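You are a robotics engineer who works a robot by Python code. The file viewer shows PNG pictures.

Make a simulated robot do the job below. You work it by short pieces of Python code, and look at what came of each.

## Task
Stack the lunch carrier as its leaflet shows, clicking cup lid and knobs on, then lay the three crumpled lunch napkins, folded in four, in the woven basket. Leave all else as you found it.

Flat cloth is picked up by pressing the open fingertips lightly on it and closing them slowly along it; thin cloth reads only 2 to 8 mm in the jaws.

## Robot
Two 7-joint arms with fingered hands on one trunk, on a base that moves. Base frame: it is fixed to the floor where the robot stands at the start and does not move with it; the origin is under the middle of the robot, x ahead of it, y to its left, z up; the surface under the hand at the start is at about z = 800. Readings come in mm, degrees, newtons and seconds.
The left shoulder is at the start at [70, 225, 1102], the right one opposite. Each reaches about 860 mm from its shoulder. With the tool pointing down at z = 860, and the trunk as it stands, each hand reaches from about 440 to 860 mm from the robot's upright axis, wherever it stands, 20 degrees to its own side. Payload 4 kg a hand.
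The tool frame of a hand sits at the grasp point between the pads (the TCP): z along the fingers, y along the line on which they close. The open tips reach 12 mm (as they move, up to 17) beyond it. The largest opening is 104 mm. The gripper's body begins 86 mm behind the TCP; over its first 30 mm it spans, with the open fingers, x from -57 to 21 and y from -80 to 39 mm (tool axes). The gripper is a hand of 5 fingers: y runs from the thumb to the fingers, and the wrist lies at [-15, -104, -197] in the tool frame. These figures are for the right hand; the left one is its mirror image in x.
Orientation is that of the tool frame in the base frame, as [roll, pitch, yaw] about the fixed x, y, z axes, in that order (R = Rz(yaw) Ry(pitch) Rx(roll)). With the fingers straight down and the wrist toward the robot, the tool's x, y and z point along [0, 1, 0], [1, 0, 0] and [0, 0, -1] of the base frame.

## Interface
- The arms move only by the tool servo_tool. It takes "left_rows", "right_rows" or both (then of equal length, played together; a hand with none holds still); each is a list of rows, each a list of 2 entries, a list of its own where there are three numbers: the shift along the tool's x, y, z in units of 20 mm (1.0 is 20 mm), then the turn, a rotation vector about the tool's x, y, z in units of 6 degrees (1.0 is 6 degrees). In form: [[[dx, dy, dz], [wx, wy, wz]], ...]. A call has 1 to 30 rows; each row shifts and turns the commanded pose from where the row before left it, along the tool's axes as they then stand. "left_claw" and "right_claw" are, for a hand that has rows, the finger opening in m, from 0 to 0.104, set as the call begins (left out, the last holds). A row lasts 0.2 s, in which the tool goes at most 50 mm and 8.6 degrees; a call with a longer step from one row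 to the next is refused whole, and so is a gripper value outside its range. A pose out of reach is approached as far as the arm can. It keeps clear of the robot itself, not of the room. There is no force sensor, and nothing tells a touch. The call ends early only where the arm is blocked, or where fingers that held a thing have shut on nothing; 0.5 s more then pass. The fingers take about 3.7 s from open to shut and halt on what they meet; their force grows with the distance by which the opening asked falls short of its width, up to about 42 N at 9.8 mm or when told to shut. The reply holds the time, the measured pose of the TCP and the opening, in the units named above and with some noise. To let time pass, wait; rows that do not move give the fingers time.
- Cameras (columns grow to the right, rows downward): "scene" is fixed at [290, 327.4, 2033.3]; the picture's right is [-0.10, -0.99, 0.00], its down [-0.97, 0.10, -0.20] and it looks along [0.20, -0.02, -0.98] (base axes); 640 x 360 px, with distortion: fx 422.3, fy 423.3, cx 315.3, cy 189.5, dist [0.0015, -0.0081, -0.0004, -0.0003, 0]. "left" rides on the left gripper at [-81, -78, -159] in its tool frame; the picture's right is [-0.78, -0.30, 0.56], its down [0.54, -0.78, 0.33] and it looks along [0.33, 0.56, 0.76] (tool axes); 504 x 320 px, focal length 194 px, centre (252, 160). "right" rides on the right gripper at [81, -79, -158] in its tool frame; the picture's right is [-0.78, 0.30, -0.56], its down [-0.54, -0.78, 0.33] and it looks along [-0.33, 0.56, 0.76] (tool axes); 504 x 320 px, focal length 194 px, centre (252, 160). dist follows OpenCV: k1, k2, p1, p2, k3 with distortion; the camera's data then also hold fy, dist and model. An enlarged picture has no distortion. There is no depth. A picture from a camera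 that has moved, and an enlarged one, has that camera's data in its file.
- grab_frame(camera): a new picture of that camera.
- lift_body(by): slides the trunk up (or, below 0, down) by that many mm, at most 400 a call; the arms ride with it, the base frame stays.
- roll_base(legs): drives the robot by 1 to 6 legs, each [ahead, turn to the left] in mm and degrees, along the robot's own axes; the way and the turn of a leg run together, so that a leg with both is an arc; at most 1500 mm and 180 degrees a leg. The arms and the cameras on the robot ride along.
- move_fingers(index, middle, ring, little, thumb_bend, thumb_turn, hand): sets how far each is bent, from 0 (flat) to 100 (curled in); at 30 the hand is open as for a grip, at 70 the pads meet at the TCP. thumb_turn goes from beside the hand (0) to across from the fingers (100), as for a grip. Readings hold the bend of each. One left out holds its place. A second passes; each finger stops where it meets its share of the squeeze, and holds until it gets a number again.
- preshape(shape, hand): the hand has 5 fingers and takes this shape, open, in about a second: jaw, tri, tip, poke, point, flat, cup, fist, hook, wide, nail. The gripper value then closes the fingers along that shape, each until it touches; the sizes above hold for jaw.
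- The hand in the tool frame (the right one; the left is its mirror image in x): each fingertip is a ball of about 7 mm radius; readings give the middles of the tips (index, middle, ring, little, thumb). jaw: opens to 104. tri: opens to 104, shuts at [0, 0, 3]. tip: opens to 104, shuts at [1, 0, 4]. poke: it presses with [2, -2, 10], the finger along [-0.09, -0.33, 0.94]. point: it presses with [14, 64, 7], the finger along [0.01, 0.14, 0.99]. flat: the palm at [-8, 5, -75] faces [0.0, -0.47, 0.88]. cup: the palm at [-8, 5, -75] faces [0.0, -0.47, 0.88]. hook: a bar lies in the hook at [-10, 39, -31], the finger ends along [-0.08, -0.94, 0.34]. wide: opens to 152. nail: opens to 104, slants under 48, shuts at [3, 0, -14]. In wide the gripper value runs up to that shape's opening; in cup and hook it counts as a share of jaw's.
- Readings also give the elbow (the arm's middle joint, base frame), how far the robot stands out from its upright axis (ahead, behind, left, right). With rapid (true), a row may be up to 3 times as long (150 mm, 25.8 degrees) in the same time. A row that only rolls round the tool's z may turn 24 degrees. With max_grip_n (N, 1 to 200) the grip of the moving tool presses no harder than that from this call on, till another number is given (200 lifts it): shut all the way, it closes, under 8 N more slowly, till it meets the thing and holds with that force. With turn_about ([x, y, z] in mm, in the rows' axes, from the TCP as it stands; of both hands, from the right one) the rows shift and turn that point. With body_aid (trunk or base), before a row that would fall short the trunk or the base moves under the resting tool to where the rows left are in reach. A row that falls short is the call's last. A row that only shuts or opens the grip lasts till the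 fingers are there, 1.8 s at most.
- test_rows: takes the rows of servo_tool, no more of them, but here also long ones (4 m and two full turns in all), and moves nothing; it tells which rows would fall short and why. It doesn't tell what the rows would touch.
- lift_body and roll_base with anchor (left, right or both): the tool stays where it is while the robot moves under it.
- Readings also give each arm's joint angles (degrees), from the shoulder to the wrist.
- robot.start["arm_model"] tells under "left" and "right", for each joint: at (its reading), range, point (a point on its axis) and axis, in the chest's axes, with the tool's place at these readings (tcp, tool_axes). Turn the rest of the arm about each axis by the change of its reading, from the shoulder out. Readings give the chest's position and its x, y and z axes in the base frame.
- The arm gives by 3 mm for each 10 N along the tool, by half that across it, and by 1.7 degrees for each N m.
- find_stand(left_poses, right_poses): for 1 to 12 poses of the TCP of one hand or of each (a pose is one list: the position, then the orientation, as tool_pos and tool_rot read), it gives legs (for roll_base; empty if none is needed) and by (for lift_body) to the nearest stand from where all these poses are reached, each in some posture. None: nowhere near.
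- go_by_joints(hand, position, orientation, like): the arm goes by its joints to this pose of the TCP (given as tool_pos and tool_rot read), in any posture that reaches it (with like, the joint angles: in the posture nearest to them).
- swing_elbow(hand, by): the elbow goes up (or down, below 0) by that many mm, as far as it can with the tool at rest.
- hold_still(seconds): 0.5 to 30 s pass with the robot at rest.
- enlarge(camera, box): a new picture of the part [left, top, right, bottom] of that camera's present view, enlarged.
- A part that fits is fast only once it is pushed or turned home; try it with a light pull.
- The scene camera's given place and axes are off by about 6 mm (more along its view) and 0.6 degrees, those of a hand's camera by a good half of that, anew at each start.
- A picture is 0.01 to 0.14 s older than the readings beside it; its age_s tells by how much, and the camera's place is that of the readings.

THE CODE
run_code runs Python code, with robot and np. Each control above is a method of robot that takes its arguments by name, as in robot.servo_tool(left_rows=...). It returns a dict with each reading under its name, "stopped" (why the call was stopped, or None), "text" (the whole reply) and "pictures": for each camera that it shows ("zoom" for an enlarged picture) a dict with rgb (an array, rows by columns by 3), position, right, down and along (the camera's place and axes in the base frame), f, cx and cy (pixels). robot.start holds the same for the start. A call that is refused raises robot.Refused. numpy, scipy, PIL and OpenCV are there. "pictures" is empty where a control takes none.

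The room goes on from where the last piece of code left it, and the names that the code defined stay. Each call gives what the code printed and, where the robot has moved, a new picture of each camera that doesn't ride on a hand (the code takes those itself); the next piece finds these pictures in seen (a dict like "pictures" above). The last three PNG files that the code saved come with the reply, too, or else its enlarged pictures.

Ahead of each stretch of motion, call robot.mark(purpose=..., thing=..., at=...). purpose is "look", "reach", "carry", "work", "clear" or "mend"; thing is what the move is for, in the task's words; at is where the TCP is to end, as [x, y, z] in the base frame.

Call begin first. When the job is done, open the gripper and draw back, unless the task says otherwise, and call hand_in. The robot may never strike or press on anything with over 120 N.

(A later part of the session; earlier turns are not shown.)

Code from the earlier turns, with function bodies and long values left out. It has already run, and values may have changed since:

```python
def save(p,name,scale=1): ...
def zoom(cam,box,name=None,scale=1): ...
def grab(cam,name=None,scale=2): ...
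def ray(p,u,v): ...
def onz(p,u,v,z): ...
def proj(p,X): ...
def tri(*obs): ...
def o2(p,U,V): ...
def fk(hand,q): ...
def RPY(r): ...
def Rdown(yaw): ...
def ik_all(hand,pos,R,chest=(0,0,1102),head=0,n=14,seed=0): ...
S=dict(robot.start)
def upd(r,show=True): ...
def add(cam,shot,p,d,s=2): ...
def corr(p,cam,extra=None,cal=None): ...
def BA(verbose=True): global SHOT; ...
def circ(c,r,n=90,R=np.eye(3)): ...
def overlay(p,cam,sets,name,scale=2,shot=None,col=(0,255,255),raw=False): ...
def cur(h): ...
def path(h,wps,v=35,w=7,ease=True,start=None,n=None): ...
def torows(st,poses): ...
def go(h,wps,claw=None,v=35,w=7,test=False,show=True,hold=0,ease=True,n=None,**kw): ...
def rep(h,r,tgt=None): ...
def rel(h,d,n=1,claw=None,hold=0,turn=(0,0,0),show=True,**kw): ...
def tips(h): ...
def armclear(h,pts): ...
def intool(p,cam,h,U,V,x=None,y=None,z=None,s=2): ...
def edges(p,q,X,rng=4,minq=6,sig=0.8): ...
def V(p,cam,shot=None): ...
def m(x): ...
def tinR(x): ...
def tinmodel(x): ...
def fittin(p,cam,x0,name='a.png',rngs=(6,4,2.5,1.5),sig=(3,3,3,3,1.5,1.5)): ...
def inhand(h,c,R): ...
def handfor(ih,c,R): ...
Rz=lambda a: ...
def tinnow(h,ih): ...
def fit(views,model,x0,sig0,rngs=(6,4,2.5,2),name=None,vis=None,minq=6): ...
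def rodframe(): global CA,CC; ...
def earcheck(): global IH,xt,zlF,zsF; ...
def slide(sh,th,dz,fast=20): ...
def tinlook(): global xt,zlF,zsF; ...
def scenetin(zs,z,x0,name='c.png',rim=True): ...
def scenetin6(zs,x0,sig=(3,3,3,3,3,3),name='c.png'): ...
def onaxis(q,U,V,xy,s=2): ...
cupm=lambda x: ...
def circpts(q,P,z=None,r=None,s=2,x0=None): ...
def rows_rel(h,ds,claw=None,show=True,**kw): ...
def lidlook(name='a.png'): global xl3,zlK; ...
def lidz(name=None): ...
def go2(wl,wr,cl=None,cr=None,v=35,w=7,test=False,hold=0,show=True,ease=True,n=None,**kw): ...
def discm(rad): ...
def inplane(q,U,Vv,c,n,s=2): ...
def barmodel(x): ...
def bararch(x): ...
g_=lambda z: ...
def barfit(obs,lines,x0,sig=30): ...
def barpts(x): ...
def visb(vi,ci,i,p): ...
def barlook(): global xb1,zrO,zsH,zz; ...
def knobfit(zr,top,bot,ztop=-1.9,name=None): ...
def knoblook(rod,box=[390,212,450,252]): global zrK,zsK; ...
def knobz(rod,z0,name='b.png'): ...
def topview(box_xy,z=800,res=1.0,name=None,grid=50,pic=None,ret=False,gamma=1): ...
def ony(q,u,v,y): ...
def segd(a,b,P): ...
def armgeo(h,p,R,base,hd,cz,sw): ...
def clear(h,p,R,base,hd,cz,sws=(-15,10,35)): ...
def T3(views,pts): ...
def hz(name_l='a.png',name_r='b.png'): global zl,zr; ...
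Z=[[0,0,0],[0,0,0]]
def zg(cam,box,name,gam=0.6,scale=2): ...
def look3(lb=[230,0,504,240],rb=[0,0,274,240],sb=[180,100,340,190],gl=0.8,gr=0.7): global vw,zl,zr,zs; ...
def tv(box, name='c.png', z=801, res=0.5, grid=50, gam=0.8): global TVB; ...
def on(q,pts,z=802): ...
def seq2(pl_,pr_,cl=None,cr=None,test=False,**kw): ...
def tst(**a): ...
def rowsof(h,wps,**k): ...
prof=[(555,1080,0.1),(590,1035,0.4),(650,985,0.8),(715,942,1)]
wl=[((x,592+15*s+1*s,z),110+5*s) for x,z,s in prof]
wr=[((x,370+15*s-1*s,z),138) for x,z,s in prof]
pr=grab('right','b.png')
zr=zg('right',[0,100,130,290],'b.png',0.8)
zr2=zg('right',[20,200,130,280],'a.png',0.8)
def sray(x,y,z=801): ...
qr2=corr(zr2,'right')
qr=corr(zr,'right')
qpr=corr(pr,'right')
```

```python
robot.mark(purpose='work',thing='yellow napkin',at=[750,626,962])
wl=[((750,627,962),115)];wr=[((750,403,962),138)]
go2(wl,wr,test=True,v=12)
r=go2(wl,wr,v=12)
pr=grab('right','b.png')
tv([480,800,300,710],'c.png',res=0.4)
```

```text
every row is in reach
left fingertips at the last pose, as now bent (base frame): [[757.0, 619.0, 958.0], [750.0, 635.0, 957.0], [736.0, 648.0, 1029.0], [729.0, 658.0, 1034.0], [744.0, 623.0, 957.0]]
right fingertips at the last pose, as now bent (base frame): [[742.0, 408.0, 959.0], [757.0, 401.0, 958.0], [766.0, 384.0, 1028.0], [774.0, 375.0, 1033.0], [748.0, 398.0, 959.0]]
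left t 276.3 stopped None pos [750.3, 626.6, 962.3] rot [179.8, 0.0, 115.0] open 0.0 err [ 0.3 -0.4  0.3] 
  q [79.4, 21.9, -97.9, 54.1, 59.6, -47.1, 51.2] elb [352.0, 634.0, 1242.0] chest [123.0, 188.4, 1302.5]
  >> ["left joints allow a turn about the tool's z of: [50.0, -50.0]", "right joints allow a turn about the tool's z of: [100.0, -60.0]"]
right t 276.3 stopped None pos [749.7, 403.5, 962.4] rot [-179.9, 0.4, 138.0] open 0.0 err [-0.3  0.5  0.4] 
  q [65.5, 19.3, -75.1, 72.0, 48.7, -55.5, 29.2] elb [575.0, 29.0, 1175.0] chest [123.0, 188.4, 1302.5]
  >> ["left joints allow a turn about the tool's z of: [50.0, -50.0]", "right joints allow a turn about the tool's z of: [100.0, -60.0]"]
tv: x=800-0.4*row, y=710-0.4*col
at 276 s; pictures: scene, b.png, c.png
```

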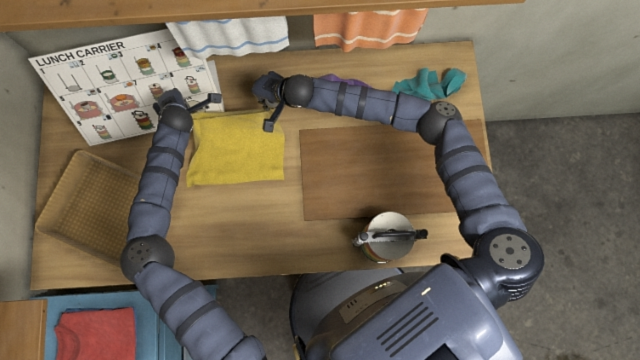

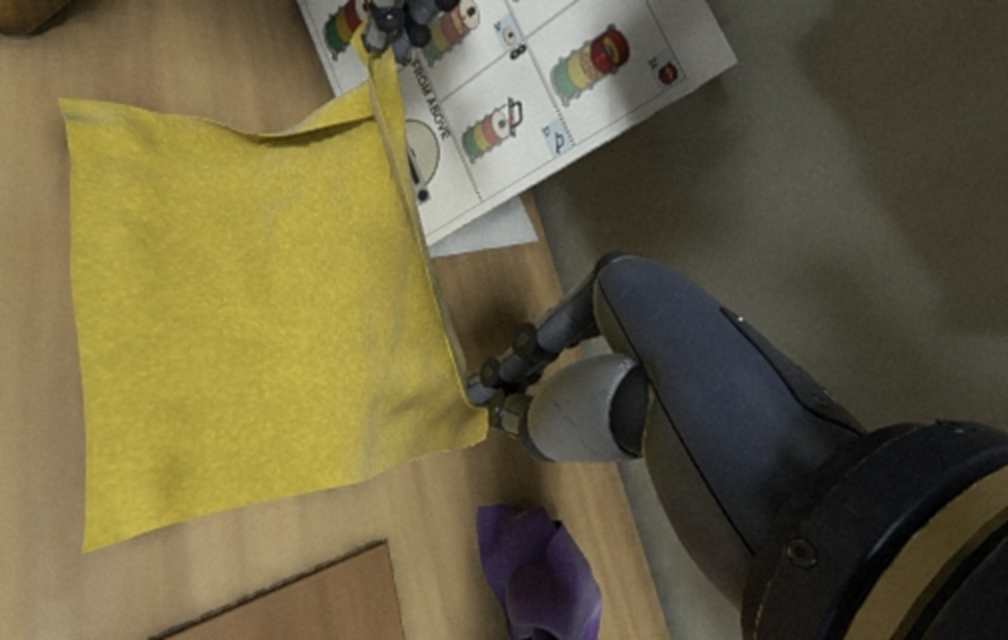

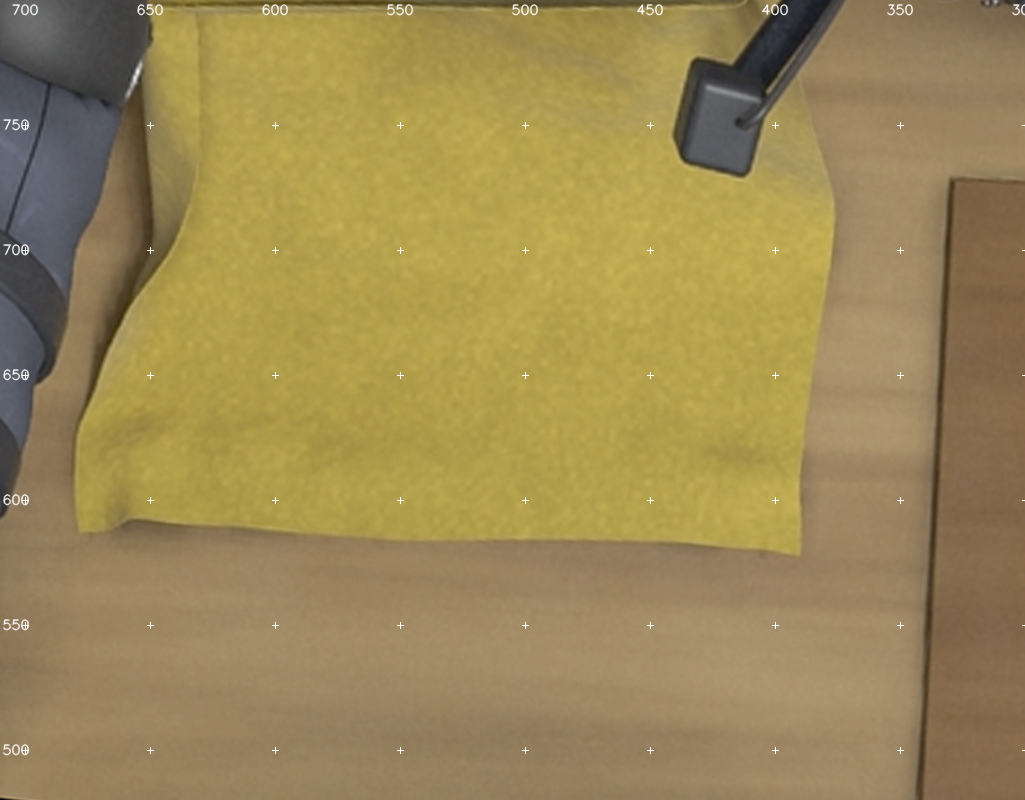

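```python
robot.mark(purpose='work',thing='yellow napkin',at=[601,646,820])
wl=[((735,638,940),119),((690,650,915),125),((640,655,872),131),((607,651,838),135),((601,646.5,821),135)]
wr=[((733,414,940),140),((686,426,915),143),((635,431,872),147),((602,427,838),150),((596,422.5,821),150)]
go2(wl,wr,test=True,v=20)
r=go2(wl,wr,v=20)
pl=grab('left','a.png');pr=grab('right','b.png')
tv([480,800,300,710],'c.png',res=0.4)
```

```text
every row is in reach
left fingertips at the last pose, as now bent (base frame): [[609.0, 642.0, 818.0], [597.0, 654.0, 817.0], [580.0, 662.0, 888.0], [570.0, 669.0, 893.0], [596.0, 642.0, 817.0]]
right fingertips at the last pose, as now bent (base frame): [[587.0, 426.0, 818.0], [603.0, 421.0, 817.0], [615.0, 406.0, 887.0], [625.0, 399.0, 892.0], [595.0, 417.0, 818.0]]
left t 279.5 stopped None pos [600.1, 647.5, 822.0] rot [-179.8, -0.2, 134.9] open 0.0 err [-0.9  1.   1. ] 
  q [65.4, 36.2, -103.5, 77.2, 30.6, -54.8, 95.8] elb [271.0, 682.0, 1184.0] chest [122.9, 188.4, 1303.6]
  >> ["left joints allow a turn about the tool's z of: [50.0, -80.0]", "right joints allow a turn about the tool's z of: [90.0, -90.0]"]
right t 279.5 stopped None pos [595.7, 422.3, 821.2] rot [179.9, 0.0, 149.9] open 0.0 err [-0.3 -0.2  0.2] 
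  q [48.6, 16.8, -83.0, 80.6, 29.4, -46.6, 37.8] elb [525.0, 24.0, 1093.0] chest [122.9, 188.4, 1303.6]
  >> ["left joints allow a turn about the tool's z of: [50.0, -80.0]", "right joints allow a turn about the tool's z of: [90.0, -90.0]"]
tv: x=800-0.4*row, y=710-0.4*col
at 279 s; pictures: scene, a.png, b.png, c.png
```

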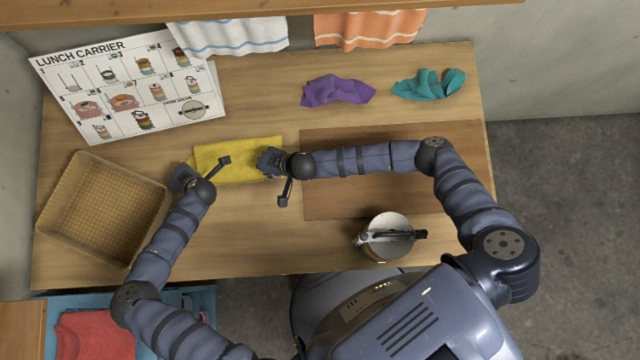

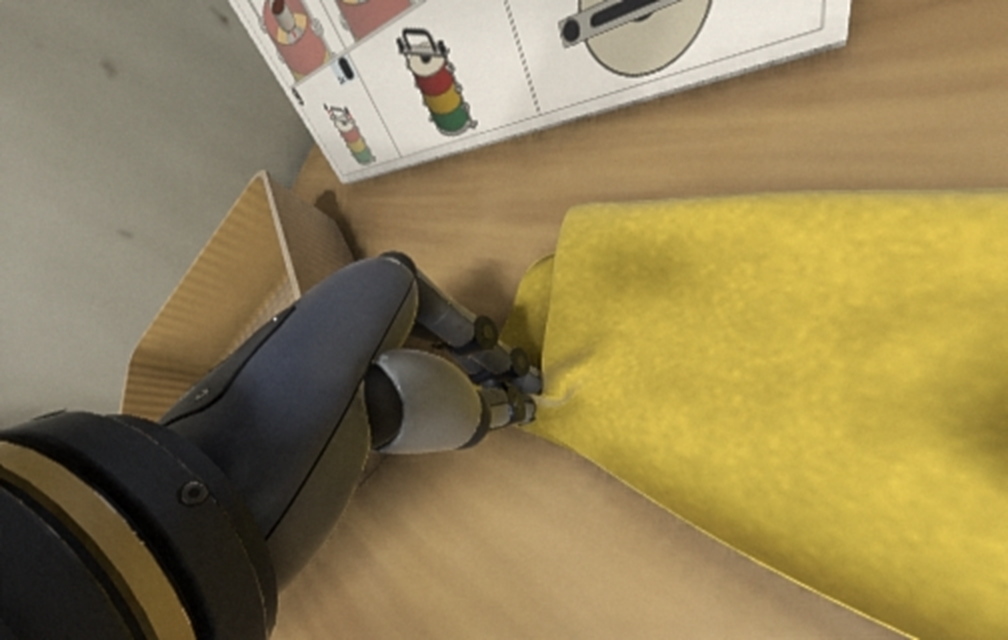

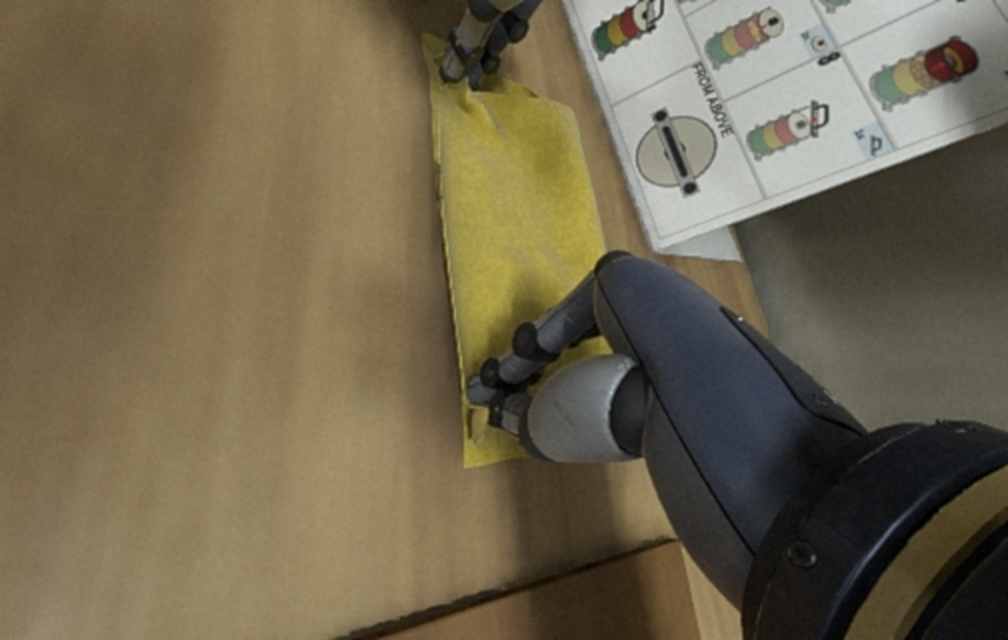

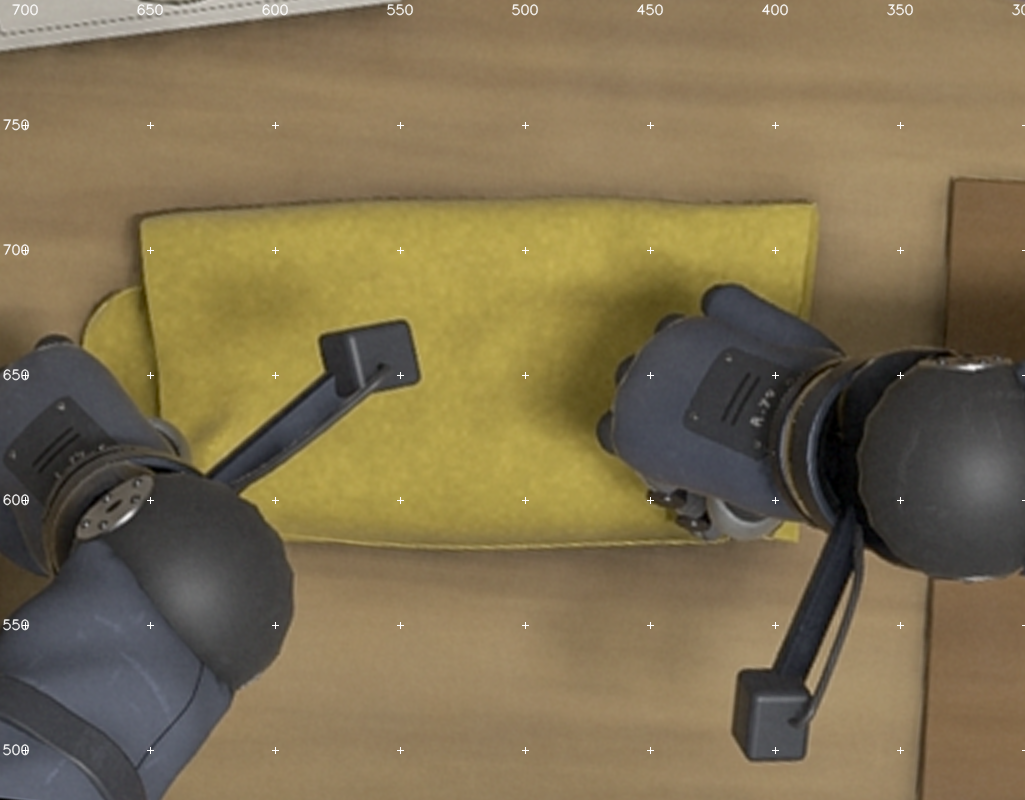

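```python
robot.mark(purpose='clear',thing='yellow napkin',at=[590,670,880])
sl,sr=cur('left'),cur('right')
pl0=(np.array([602,648,816.5]),Rdown(135));pr0=(np.array([597,423,816.5]),Rdown(150))
r=seq2([pl0],[pr0])
PL=[pl0]*4+path('left',[((600,652,845),133),((575,675,885),120)],v=22,start=pl0)
PR=[pr0]*4+path('right',[((596,419,845),148),((590,370,885),125)],v=22,start=pr0)
r=seq2(PL,PR,cl=26,cr=26)
pl=grab('left','a.png');pr=grab('right','b.png')
tv([480,800,300,710],'c.png',res=0.4)
```

```text
stopped None t 280.1
left [601.6, 647.5, 816.5] [-179.8, -0.3, 134.9] open 0.0 q [64.8, 35.5, -103.4, 75.8, 30.4, -54.1, 95.7] elb [273.0, 679.0, 1180.0]
right [597.2, 423.0, 816.4] [180.0, 0.0, 150.4] open 0.0 q [48.5, 16.4, -83.2, 79.3, 30.0, -45.6, 36.8] elb [524.0, 26.0, 1092.0]
stopped None t 282.7
left [574.8, 674.2, 884.7] [179.6, 0.0, 120.0] open 27.3 q [73.2, 49.4, -105.8, 90.1, 34.9, -46.1, 79.8] elb [219.0, 725.0, 1232.0]
right [590.1, 369.6, 884.9] [179.9, -0.3, 124.7] open 28.1 q [44.9, 22.6, -76.0, 100.8, 16.1, -73.4, 63.7] elb [519.0, -14.0, 1086.0]
tv: x=800-0.4*row, y=710-0.4*col
at 283 s; pictures: scene, a.png, b.png, c.png
```

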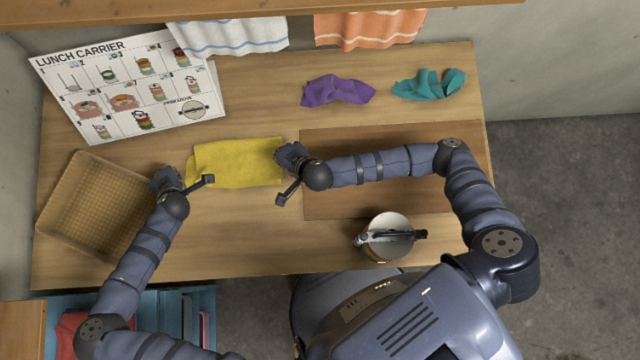

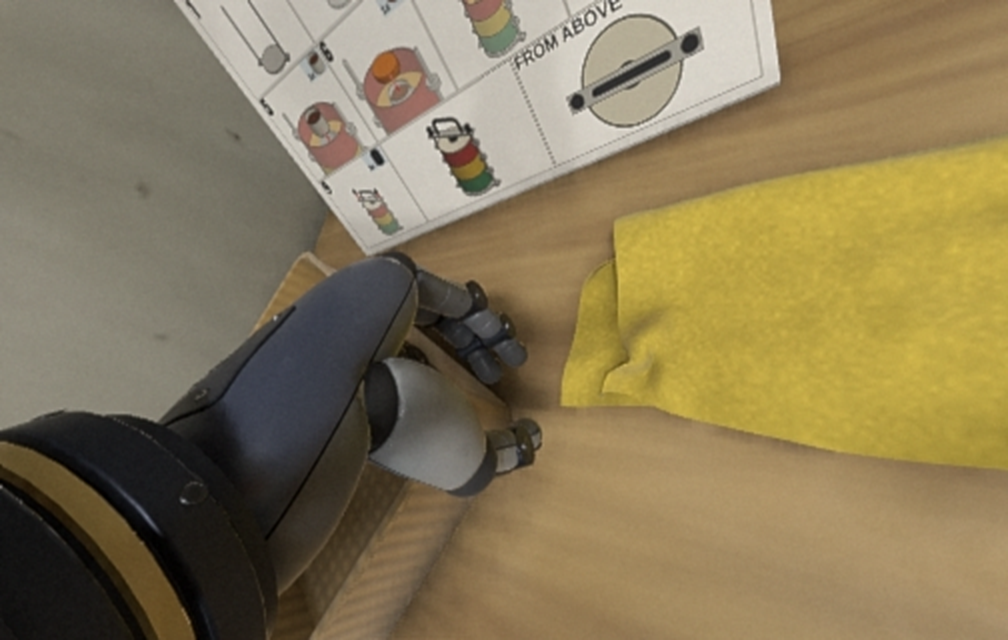

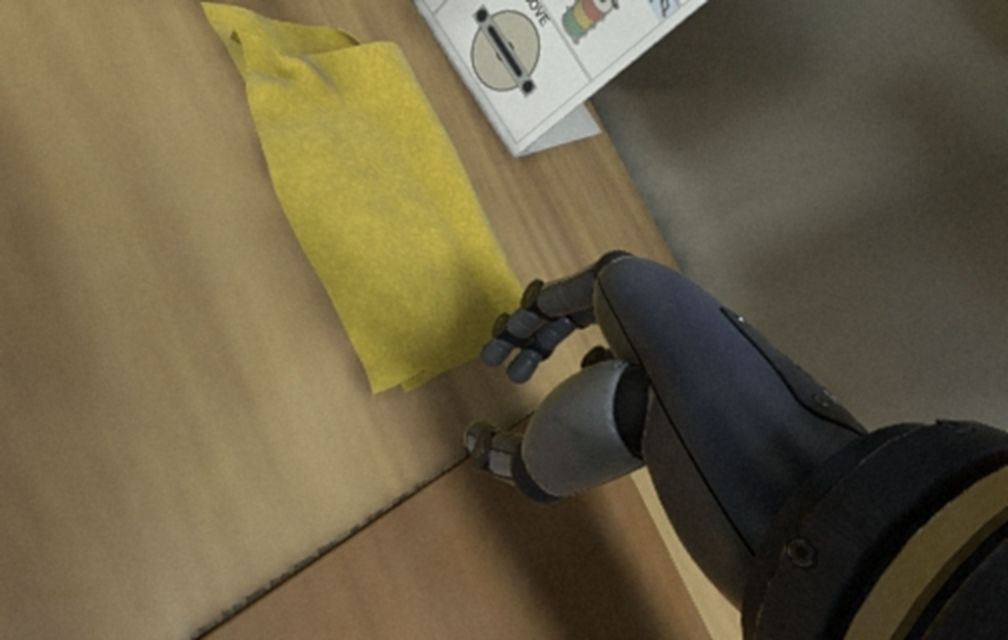

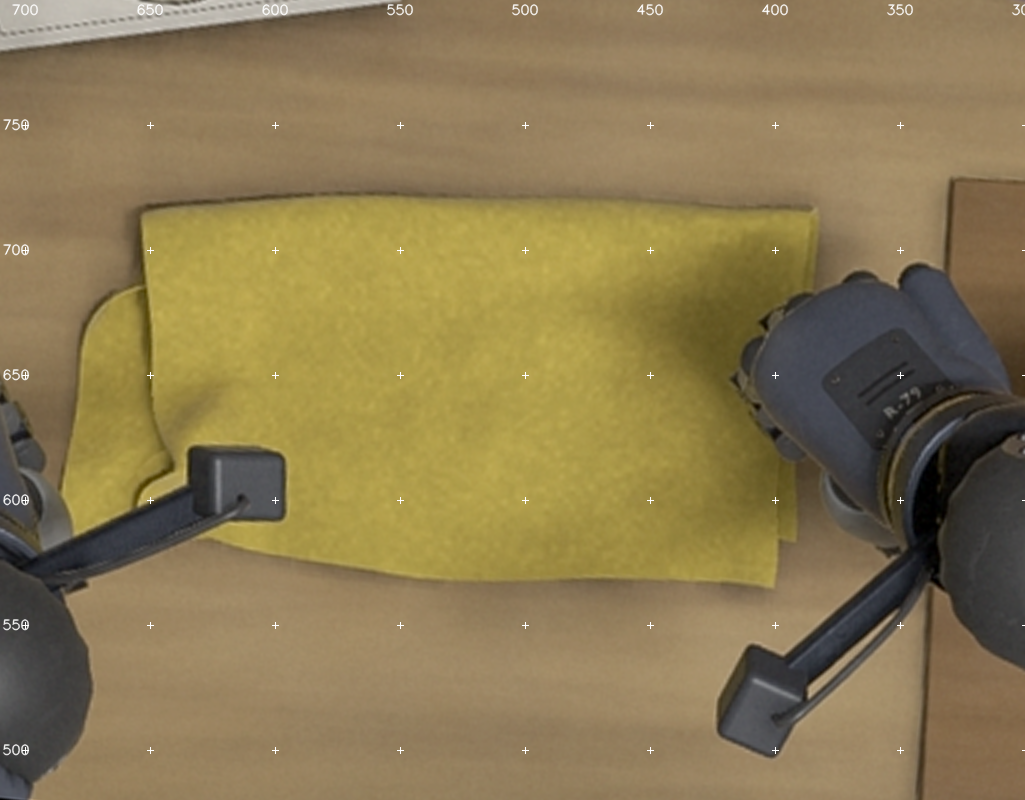

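```python
zl=zg('left',[255,95,385,215],'a.png',0.9)
zr=zg('right',[90,0,220,70],'b.png',0.9)
tv([560,740,590,710],'c.png',res=0.25,grid=20)
```

```text
tv: x=740-0.25*row, y=710-0.25*col
at 283 s; pictures: a.png, b.png, c.png
```

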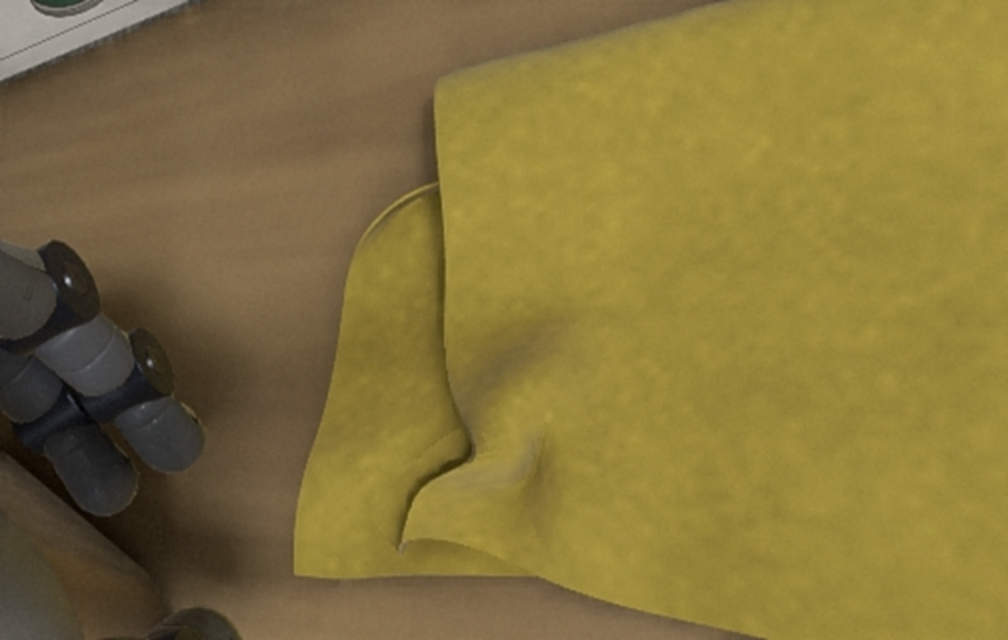

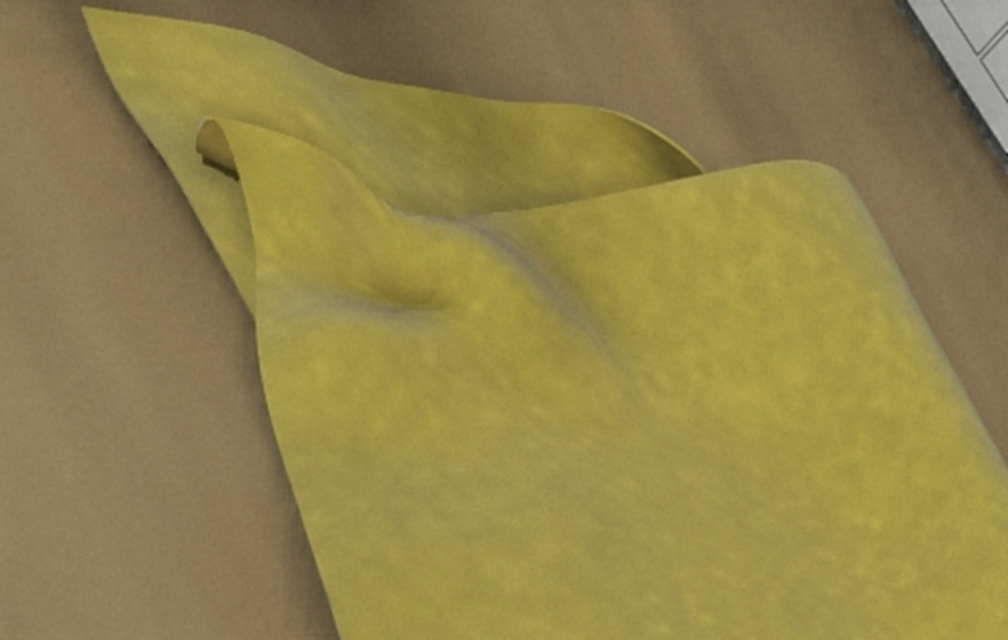

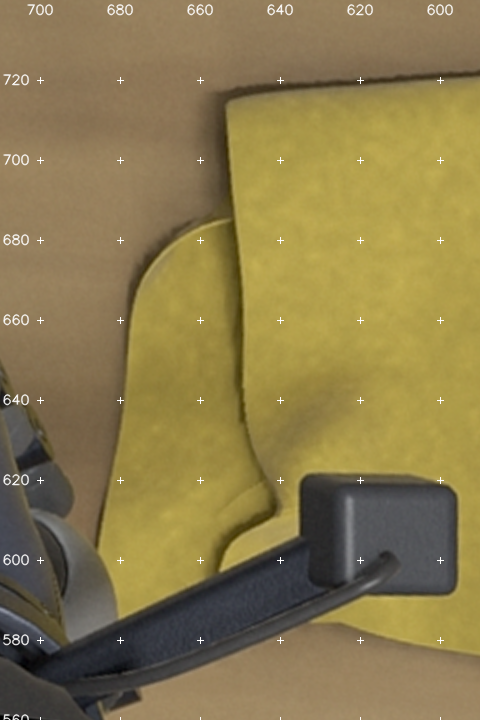

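```python
robot.mark(purpose='reach',thing='yellow napkin',at=[649,403,830])
PR=path('right',[((620,290,900),115),((680,185,905),105)],v=35)
PL=[cur('left')]*2+path('left',[((610,560,885),105),((645,430,865),92),((649,403,832),90)],v=35)
seq2(PL,PR,test=True)
r=seq2(PL,PR,cl=30)
zl=zg('left',[170,60,504,300],'a.png',0.9)
zr=zg('right',[144,60,400,230],'b.png',0.7)
```

```text
every row is in reach
left fingertips at the last pose, as now bent (base frame): [[670.0, 395.0, 829.0], [670.0, 413.0, 829.0], [643.0, 429.0, 889.0], [642.0, 441.0, 895.0], [629.0, 404.0, 830.0]]
right fingertips at the last pose, as now bent (base frame): [[697.0, 199.0, 902.0], [702.0, 182.0, 902.0], [680.0, 160.0, 962.0], [682.0, 148.0, 968.0], [660.0, 180.0, 903.0]]
stopped None t 285.9
left [650.1, 403.6, 832.5] [180.0, 0.0, 90.3] open 30.4 q [68.0, 17.6, -108.2, 79.3, 31.5, -43.8, 73.3] elb [348.0, 608.0, 1177.0]
right [680.2, 185.8, 905.8] [-179.8, 0.1, 105.2] open 28.1 q [41.6, 48.6, -66.9, 110.9, 22.0, -71.5, 70.2] elb [506.0, -155.0, 1134.0]
at 286 s; pictures: scene, a.png, b.png
```

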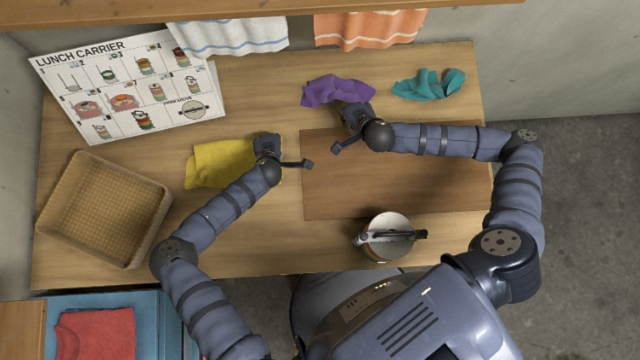

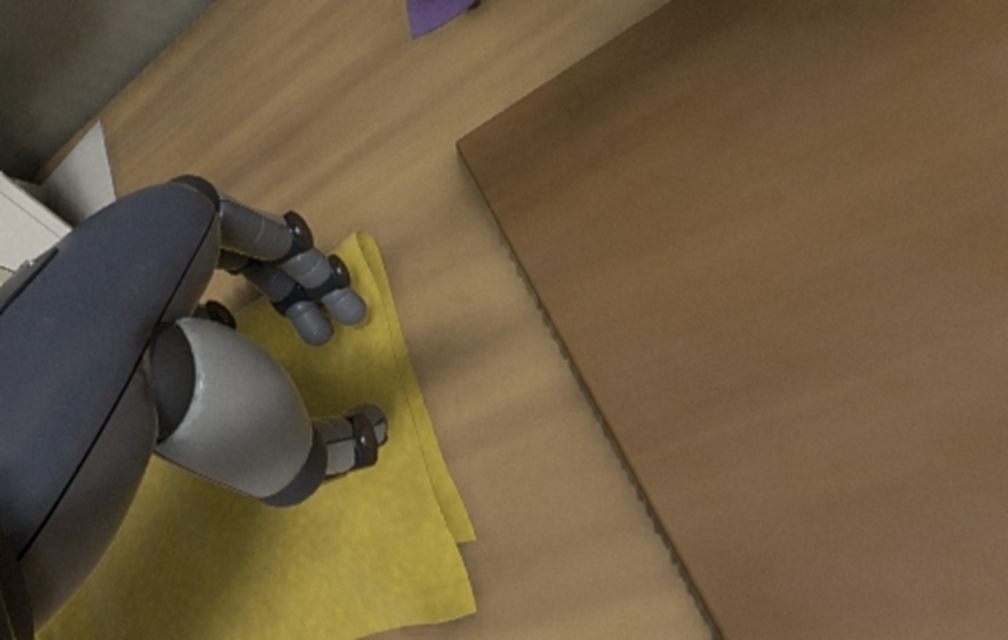

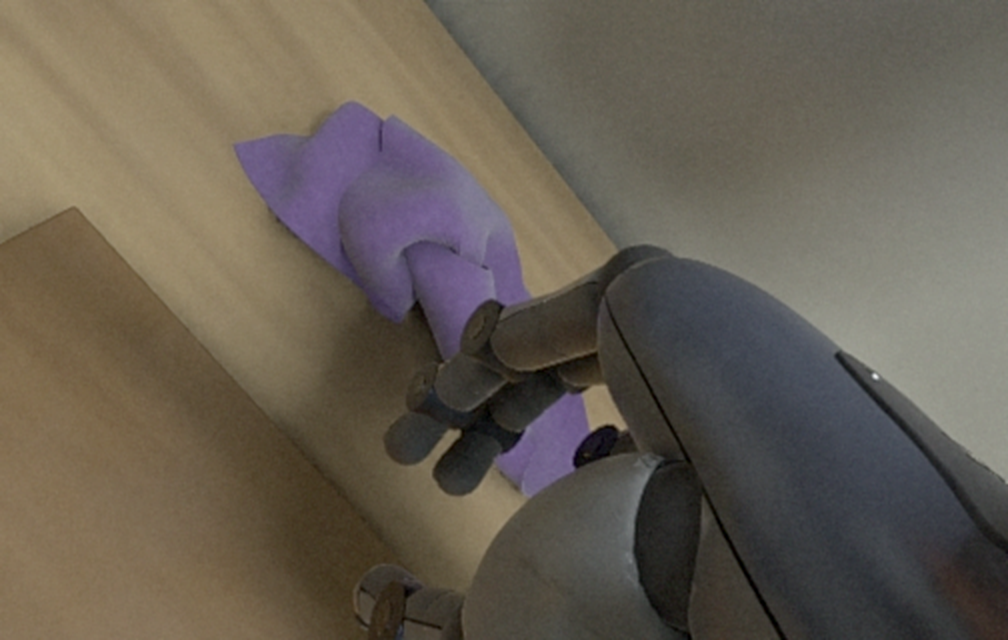

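```python
print(on(corr(zl,'left'),[(358,232),(385,320),(412,410),(457,543),(475,612),(474,540)],803))
robot.mark(purpose='work',thing='yellow napkin',at=[649,402,812])
r=go('left',[((649,402,812),90)],v=10)
r=robot.servo_tool(left_rows=[Z]*4,left_claw=0.0,max_grip_n=12);upd(r)
print(S['left_fingertips'])
r=go('left',[((649,428,845),90)],v=14)
zl=zg('left',[170,60,504,300],'a.png',0.9)
zr=zg('right',[0,40,200,170],'b.png',0.7)
```

```text
[array([718.9, 388.6]), array([671.3, 392.5]), array([631.7, 396. ]), array([584.5, 398.4]), array([564.9, 401.1]), array([583.5, 392.3])]
left t 286.9 stopped None pos [649.6, 402.4, 813.3] rot [179.9, -0.1, 89.8] open 30.8 err [0.6 0.4 1.3] 
  q [65.7, 16.5, -108.2, 76.2, 29.8, -41.8, 73.1] elb [347.0, 601.0, 1165.0] chest [122.5, 188.1, 1302.4]
  >> ["left joints allow a turn about the tool's z of: [30.0, -90.0]"]
stopped None t 289.8
left [649.2, 402.5, 813.1] [179.9, -0.1, 89.8] open 0.0 q [65.7, 16.5, -108.2, 76.3, 29.6, -41.9, 73.2] elb [347.0, 601.0, 1164.0]
right [679.8, 185.4, 906.0] [-179.8, 0.1, 105.2] open 28.1 q [41.6, 48.7, -66.9, 111.0, 21.9, -71.5, 70.2] elb [506.0, -155.0, 1134.0]
[[-8.1, -2.2, 3.9], [7.7, 2.0, 4.1], [24.4, -6.1, -64.9], [36.3, -6.6, -69.8], [-0.1, -9.8, 3.1]]
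left t 291.3 stopped None pos [648.2, 427.8, 843.9] rot [180.0, 0.0, 89.8] open 0.0 err [-0.8 -0.2 -1.1] 
  q [69.9, 21.0, -108.7, 81.3, 33.4, -42.1, 71.1] elb [340.0, 625.0, 1190.0] chest [123.0, 188.2, 1303.6]
  >> ["left joints allow a turn about the tool's z of: [20.0, -110.0]"]
at 291 s; pictures: scene, a.png, b.png
```

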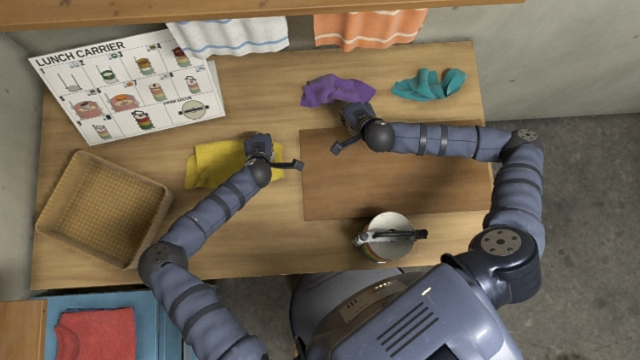

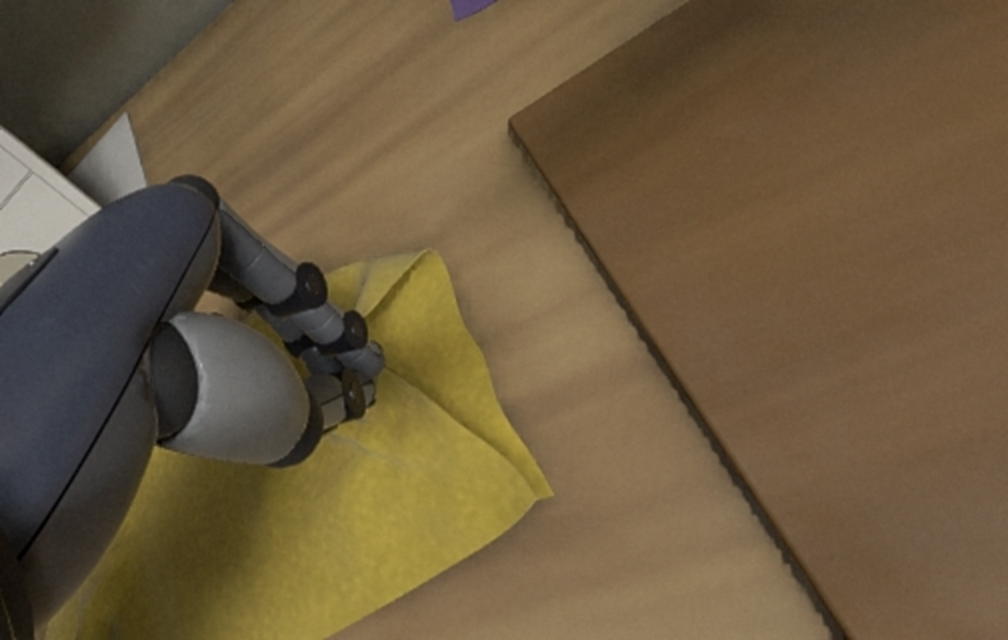

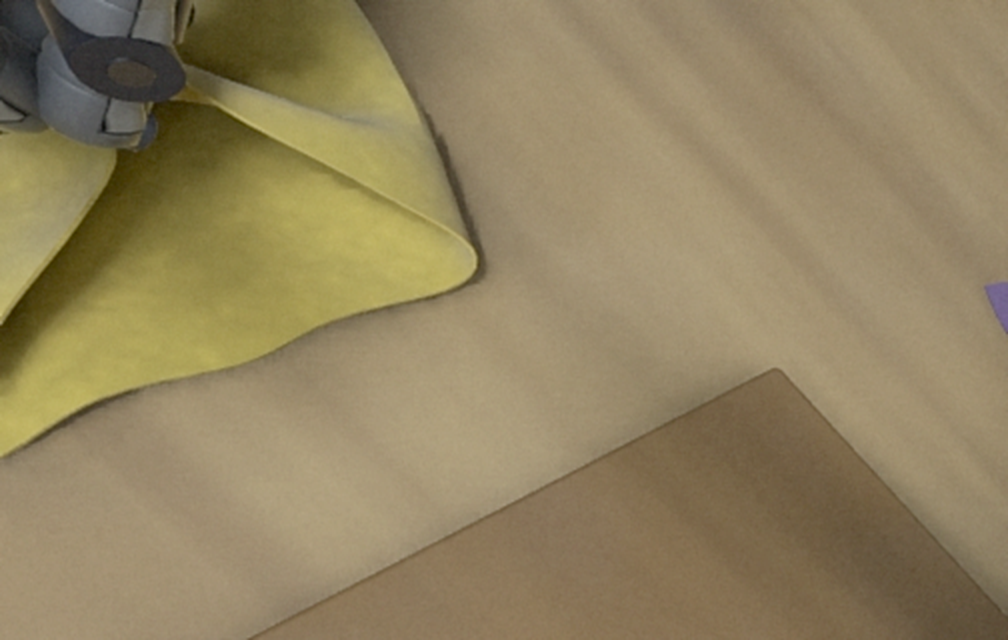

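```python
robot.mark(purpose='mend',thing='yellow napkin',at=[649,400,817])
r=go('left',[((649,406,817),90)],v=14)
r=robot.servo_tool(left_rows=[Z]*6,left_claw=0.050);upd(r)
zl=zg('left',[190,110,400,290],'a.png',0.9)
zr=zg('right',[0,40,200,170],'b.png',0.7)
print(tips('left'))
```

```text
left t 292.5 stopped None pos [649.6, 405.9, 816.9] rot [-179.9, 0.2, 90.2] open 0.0 err [ 0.6 -0.1 -0.1] 
  q [66.0, 17.1, -107.9, 76.6, 30.3, -41.9, 72.9] elb [346.0, 604.0, 1167.0] chest [123.0, 188.2, 1303.6]
  >> ["left joints allow a turn about the tool's z of: [30.0, -100.0]"]
stopped None t 294.6
left [649.8, 405.9, 816.8] [180.0, 0.2, 90.1] open 50.3 q [65.9, 17.1, -107.9, 76.6, 30.2, -41.8, 72.9] elb [346.0, 604.0, 1167.0]
right [680.0, 185.6, 905.8] [-179.8, 0.1, 105.2] open 28.1 q [41.5, 48.6, -67.0, 110.8, 21.8, -71.4, 70.2] elb [506.0, -155.0, 1135.0]
[[681.7 398.3 812.6]
 [681.6 413.8 812.4]
 [642.5 430.9 871.5]
 [641.8 441.6 878.6]
 [616.7 405.9 814.1]]
at 295 s; pictures: scene, a.png, b.png
```

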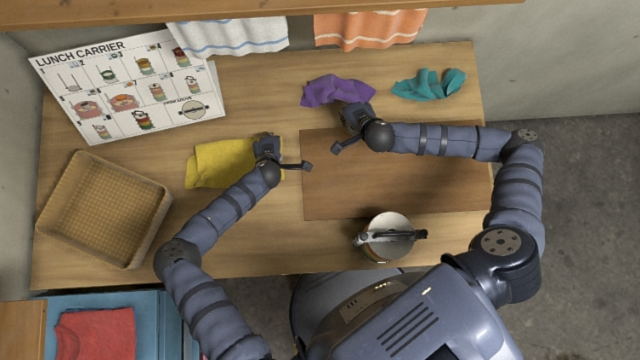

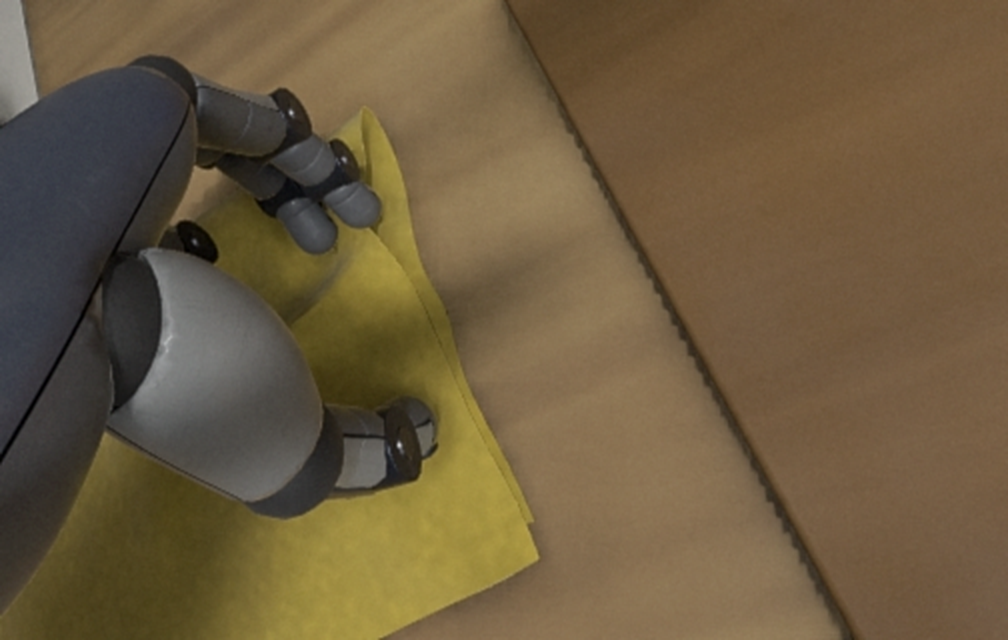

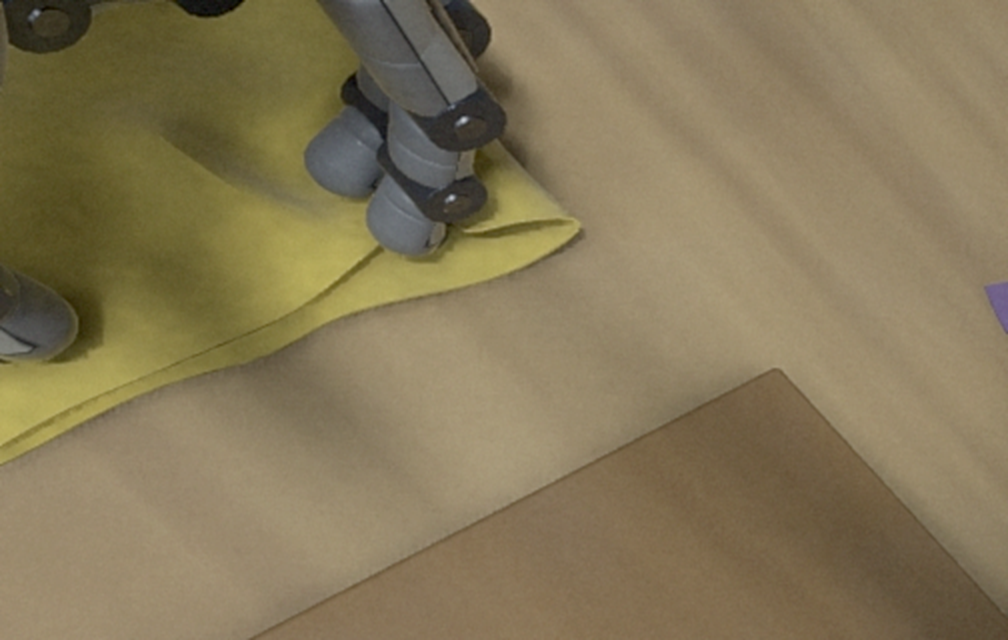

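```python
print(on(corr(zl,'left'),[(370,228),(411,228),(436,330),(450,330),(490,440),(533,522),(539,558)],803))
robot.mark(purpose='work',thing='yellow napkin',at=[649,399,810])
r=go('left',[((649,399.5,817),90),((649,399,809.5),90)],v=6)
zl=zg('left',[190,130,360,250],'c.png',0.9)
r=robot.servo_tool(left_rows=[Z]*6,left_claw=0.0,max_grip_n=15);upd(r)
print(S['left_fingertips'])
zl=zg('left',[190,110,400,290],'a.png',0.9)
zr=zg('right',[0,40,200,170],'b.png',0.7)
```

```text
[array([677.3, 400.6]), array([669.6, 388. ]), array([638. , 392.5]), array([636.1, 388.7]), array([606.2, 389.8]), array([586. , 387.5]), array([578.9, 389.5])]
left t 295.8 stopped None pos [649.3, 398.6, 813.0] rot [180.0, 0.1, 90.1] open 50.7 err [ 0.3 -0.4  3.5] 
  q [65.1, 16.1, -107.6, 75.8, 29.4, -42.2, 73.2] elb [347.0, 598.0, 1162.0] chest [122.1, 188.0, 1303.7]
  >> ["left joints allow a turn about the tool's z of: [30.0, -90.0]"]
stopped None t 299.8
left [649.4, 397.8, 812.9] [179.9, 0.2, 90.1] open 0.0 q [65.0, 16.1, -107.6, 75.9, 29.3, -42.2, 73.3] elb [347.0, 598.0, 1162.0]
right [679.7, 185.3, 906.1] [-179.8, 0.1, 105.2] open 28.1 q [41.5, 48.6, -67.0, 110.8, 21.8, -71.4, 70.2] elb [506.0, -155.0, 1135.0]
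[[-9.2, -0.5, 3.3], [10.8, 2.9, 3.5], [25.4, -5.0, -65.0], [37.2, -4.9, -71.1], [3.1, -12.9, 3.4]]
at 300 s; pictures: scene, c.png, a.png, b.png
```

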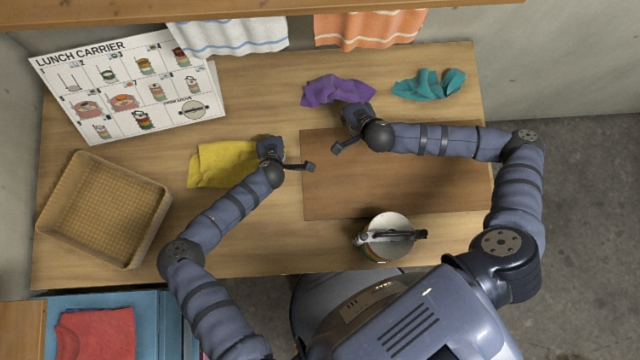

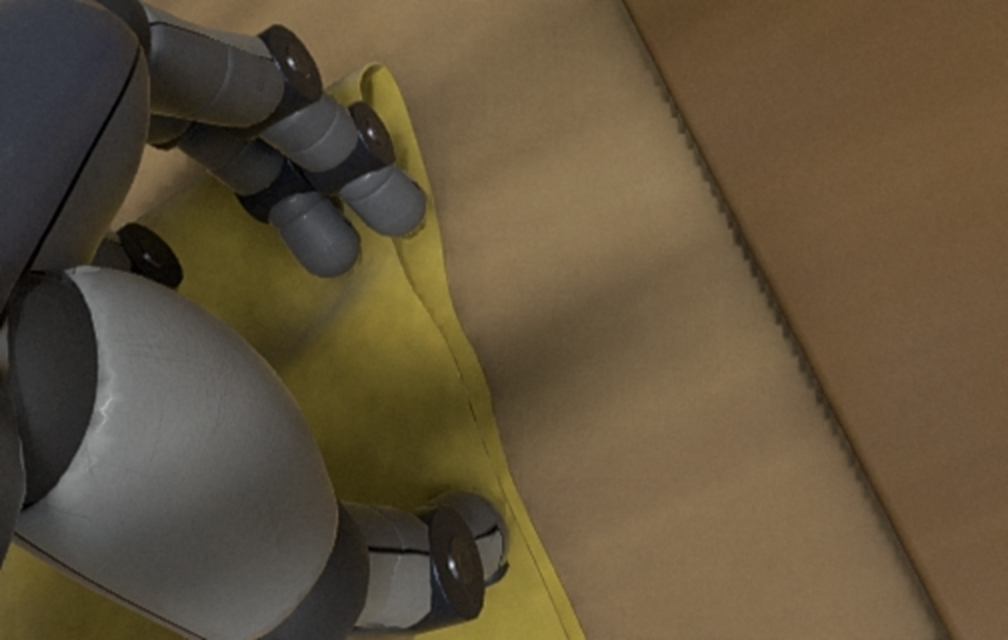

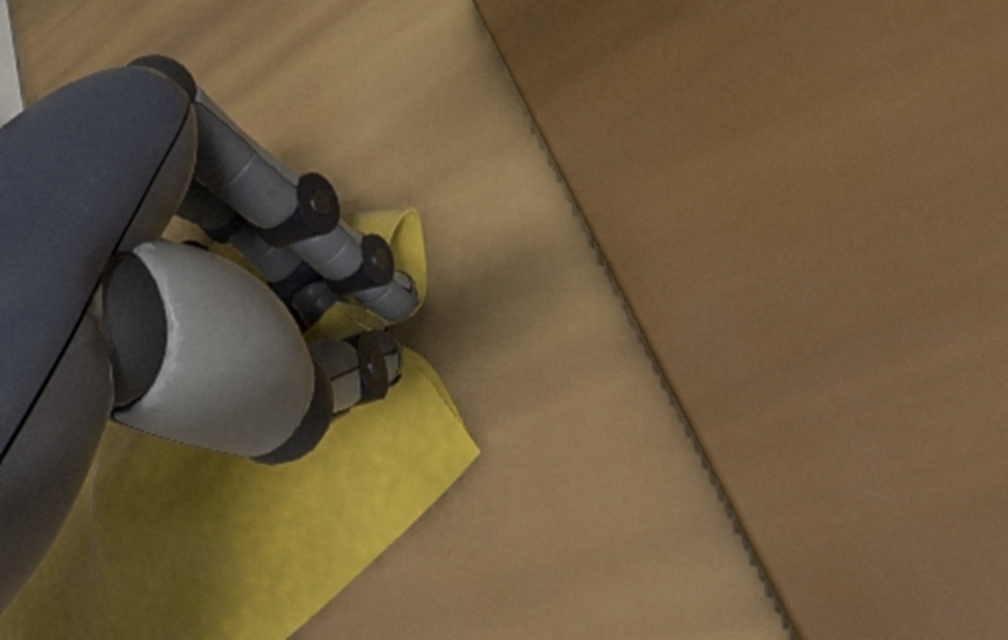

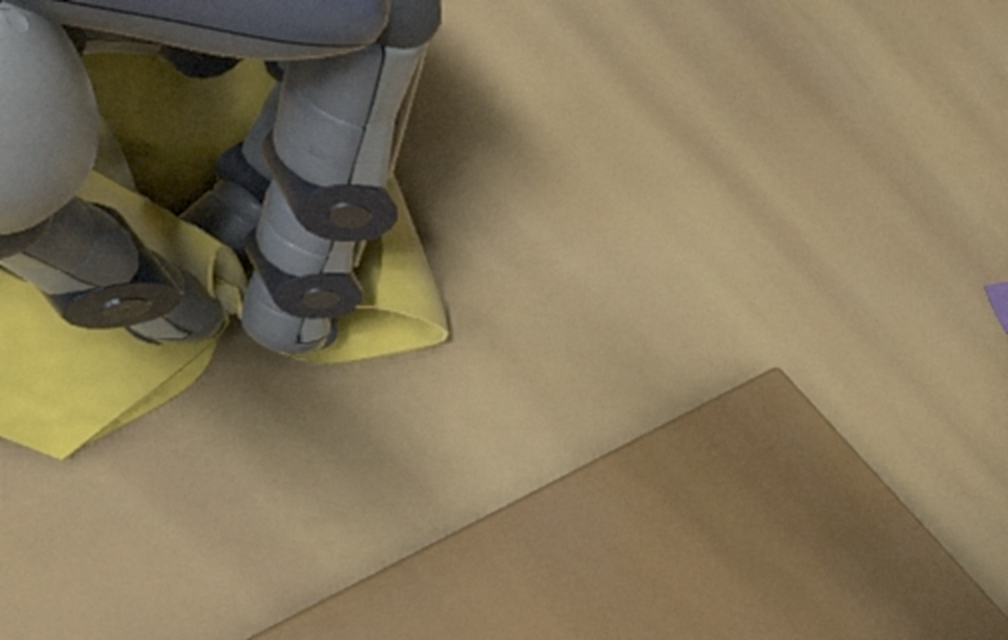

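```python
robot.mark(purpose='work',thing='yellow napkin',at=[649,535,945])
r=go('left',[((649,410,832),90),((649,470,895),90),((649,530,945),90)],v=20)
zl=zg('left',[170,60,504,300],'a.png',0.9)
zr=zg('right',[0,0,200,130],'b.png',0.7)
tv([480,800,300,710],'c.png',res=0.4)
```

```text
left t 302.5 stopped None pos [648.4, 530.9, 942.2] rot [180.0, -0.3, 90.1] open 0.0 err [-0.6  0.9 -2.8] 
  q [83.5, 35.2, -109.5, 89.2, 52.0, -39.7, 54.8] elb [298.0, 689.0, 1264.0] chest [122.9, 188.4, 1302.3]
  >> ["left joints allow a turn about the tool's z of: [10.0, -140.0]"]
tv: x=800-0.4*row, y=710-0.4*col
at 303 s; pictures: scene, a.png, b.png, c.png
```

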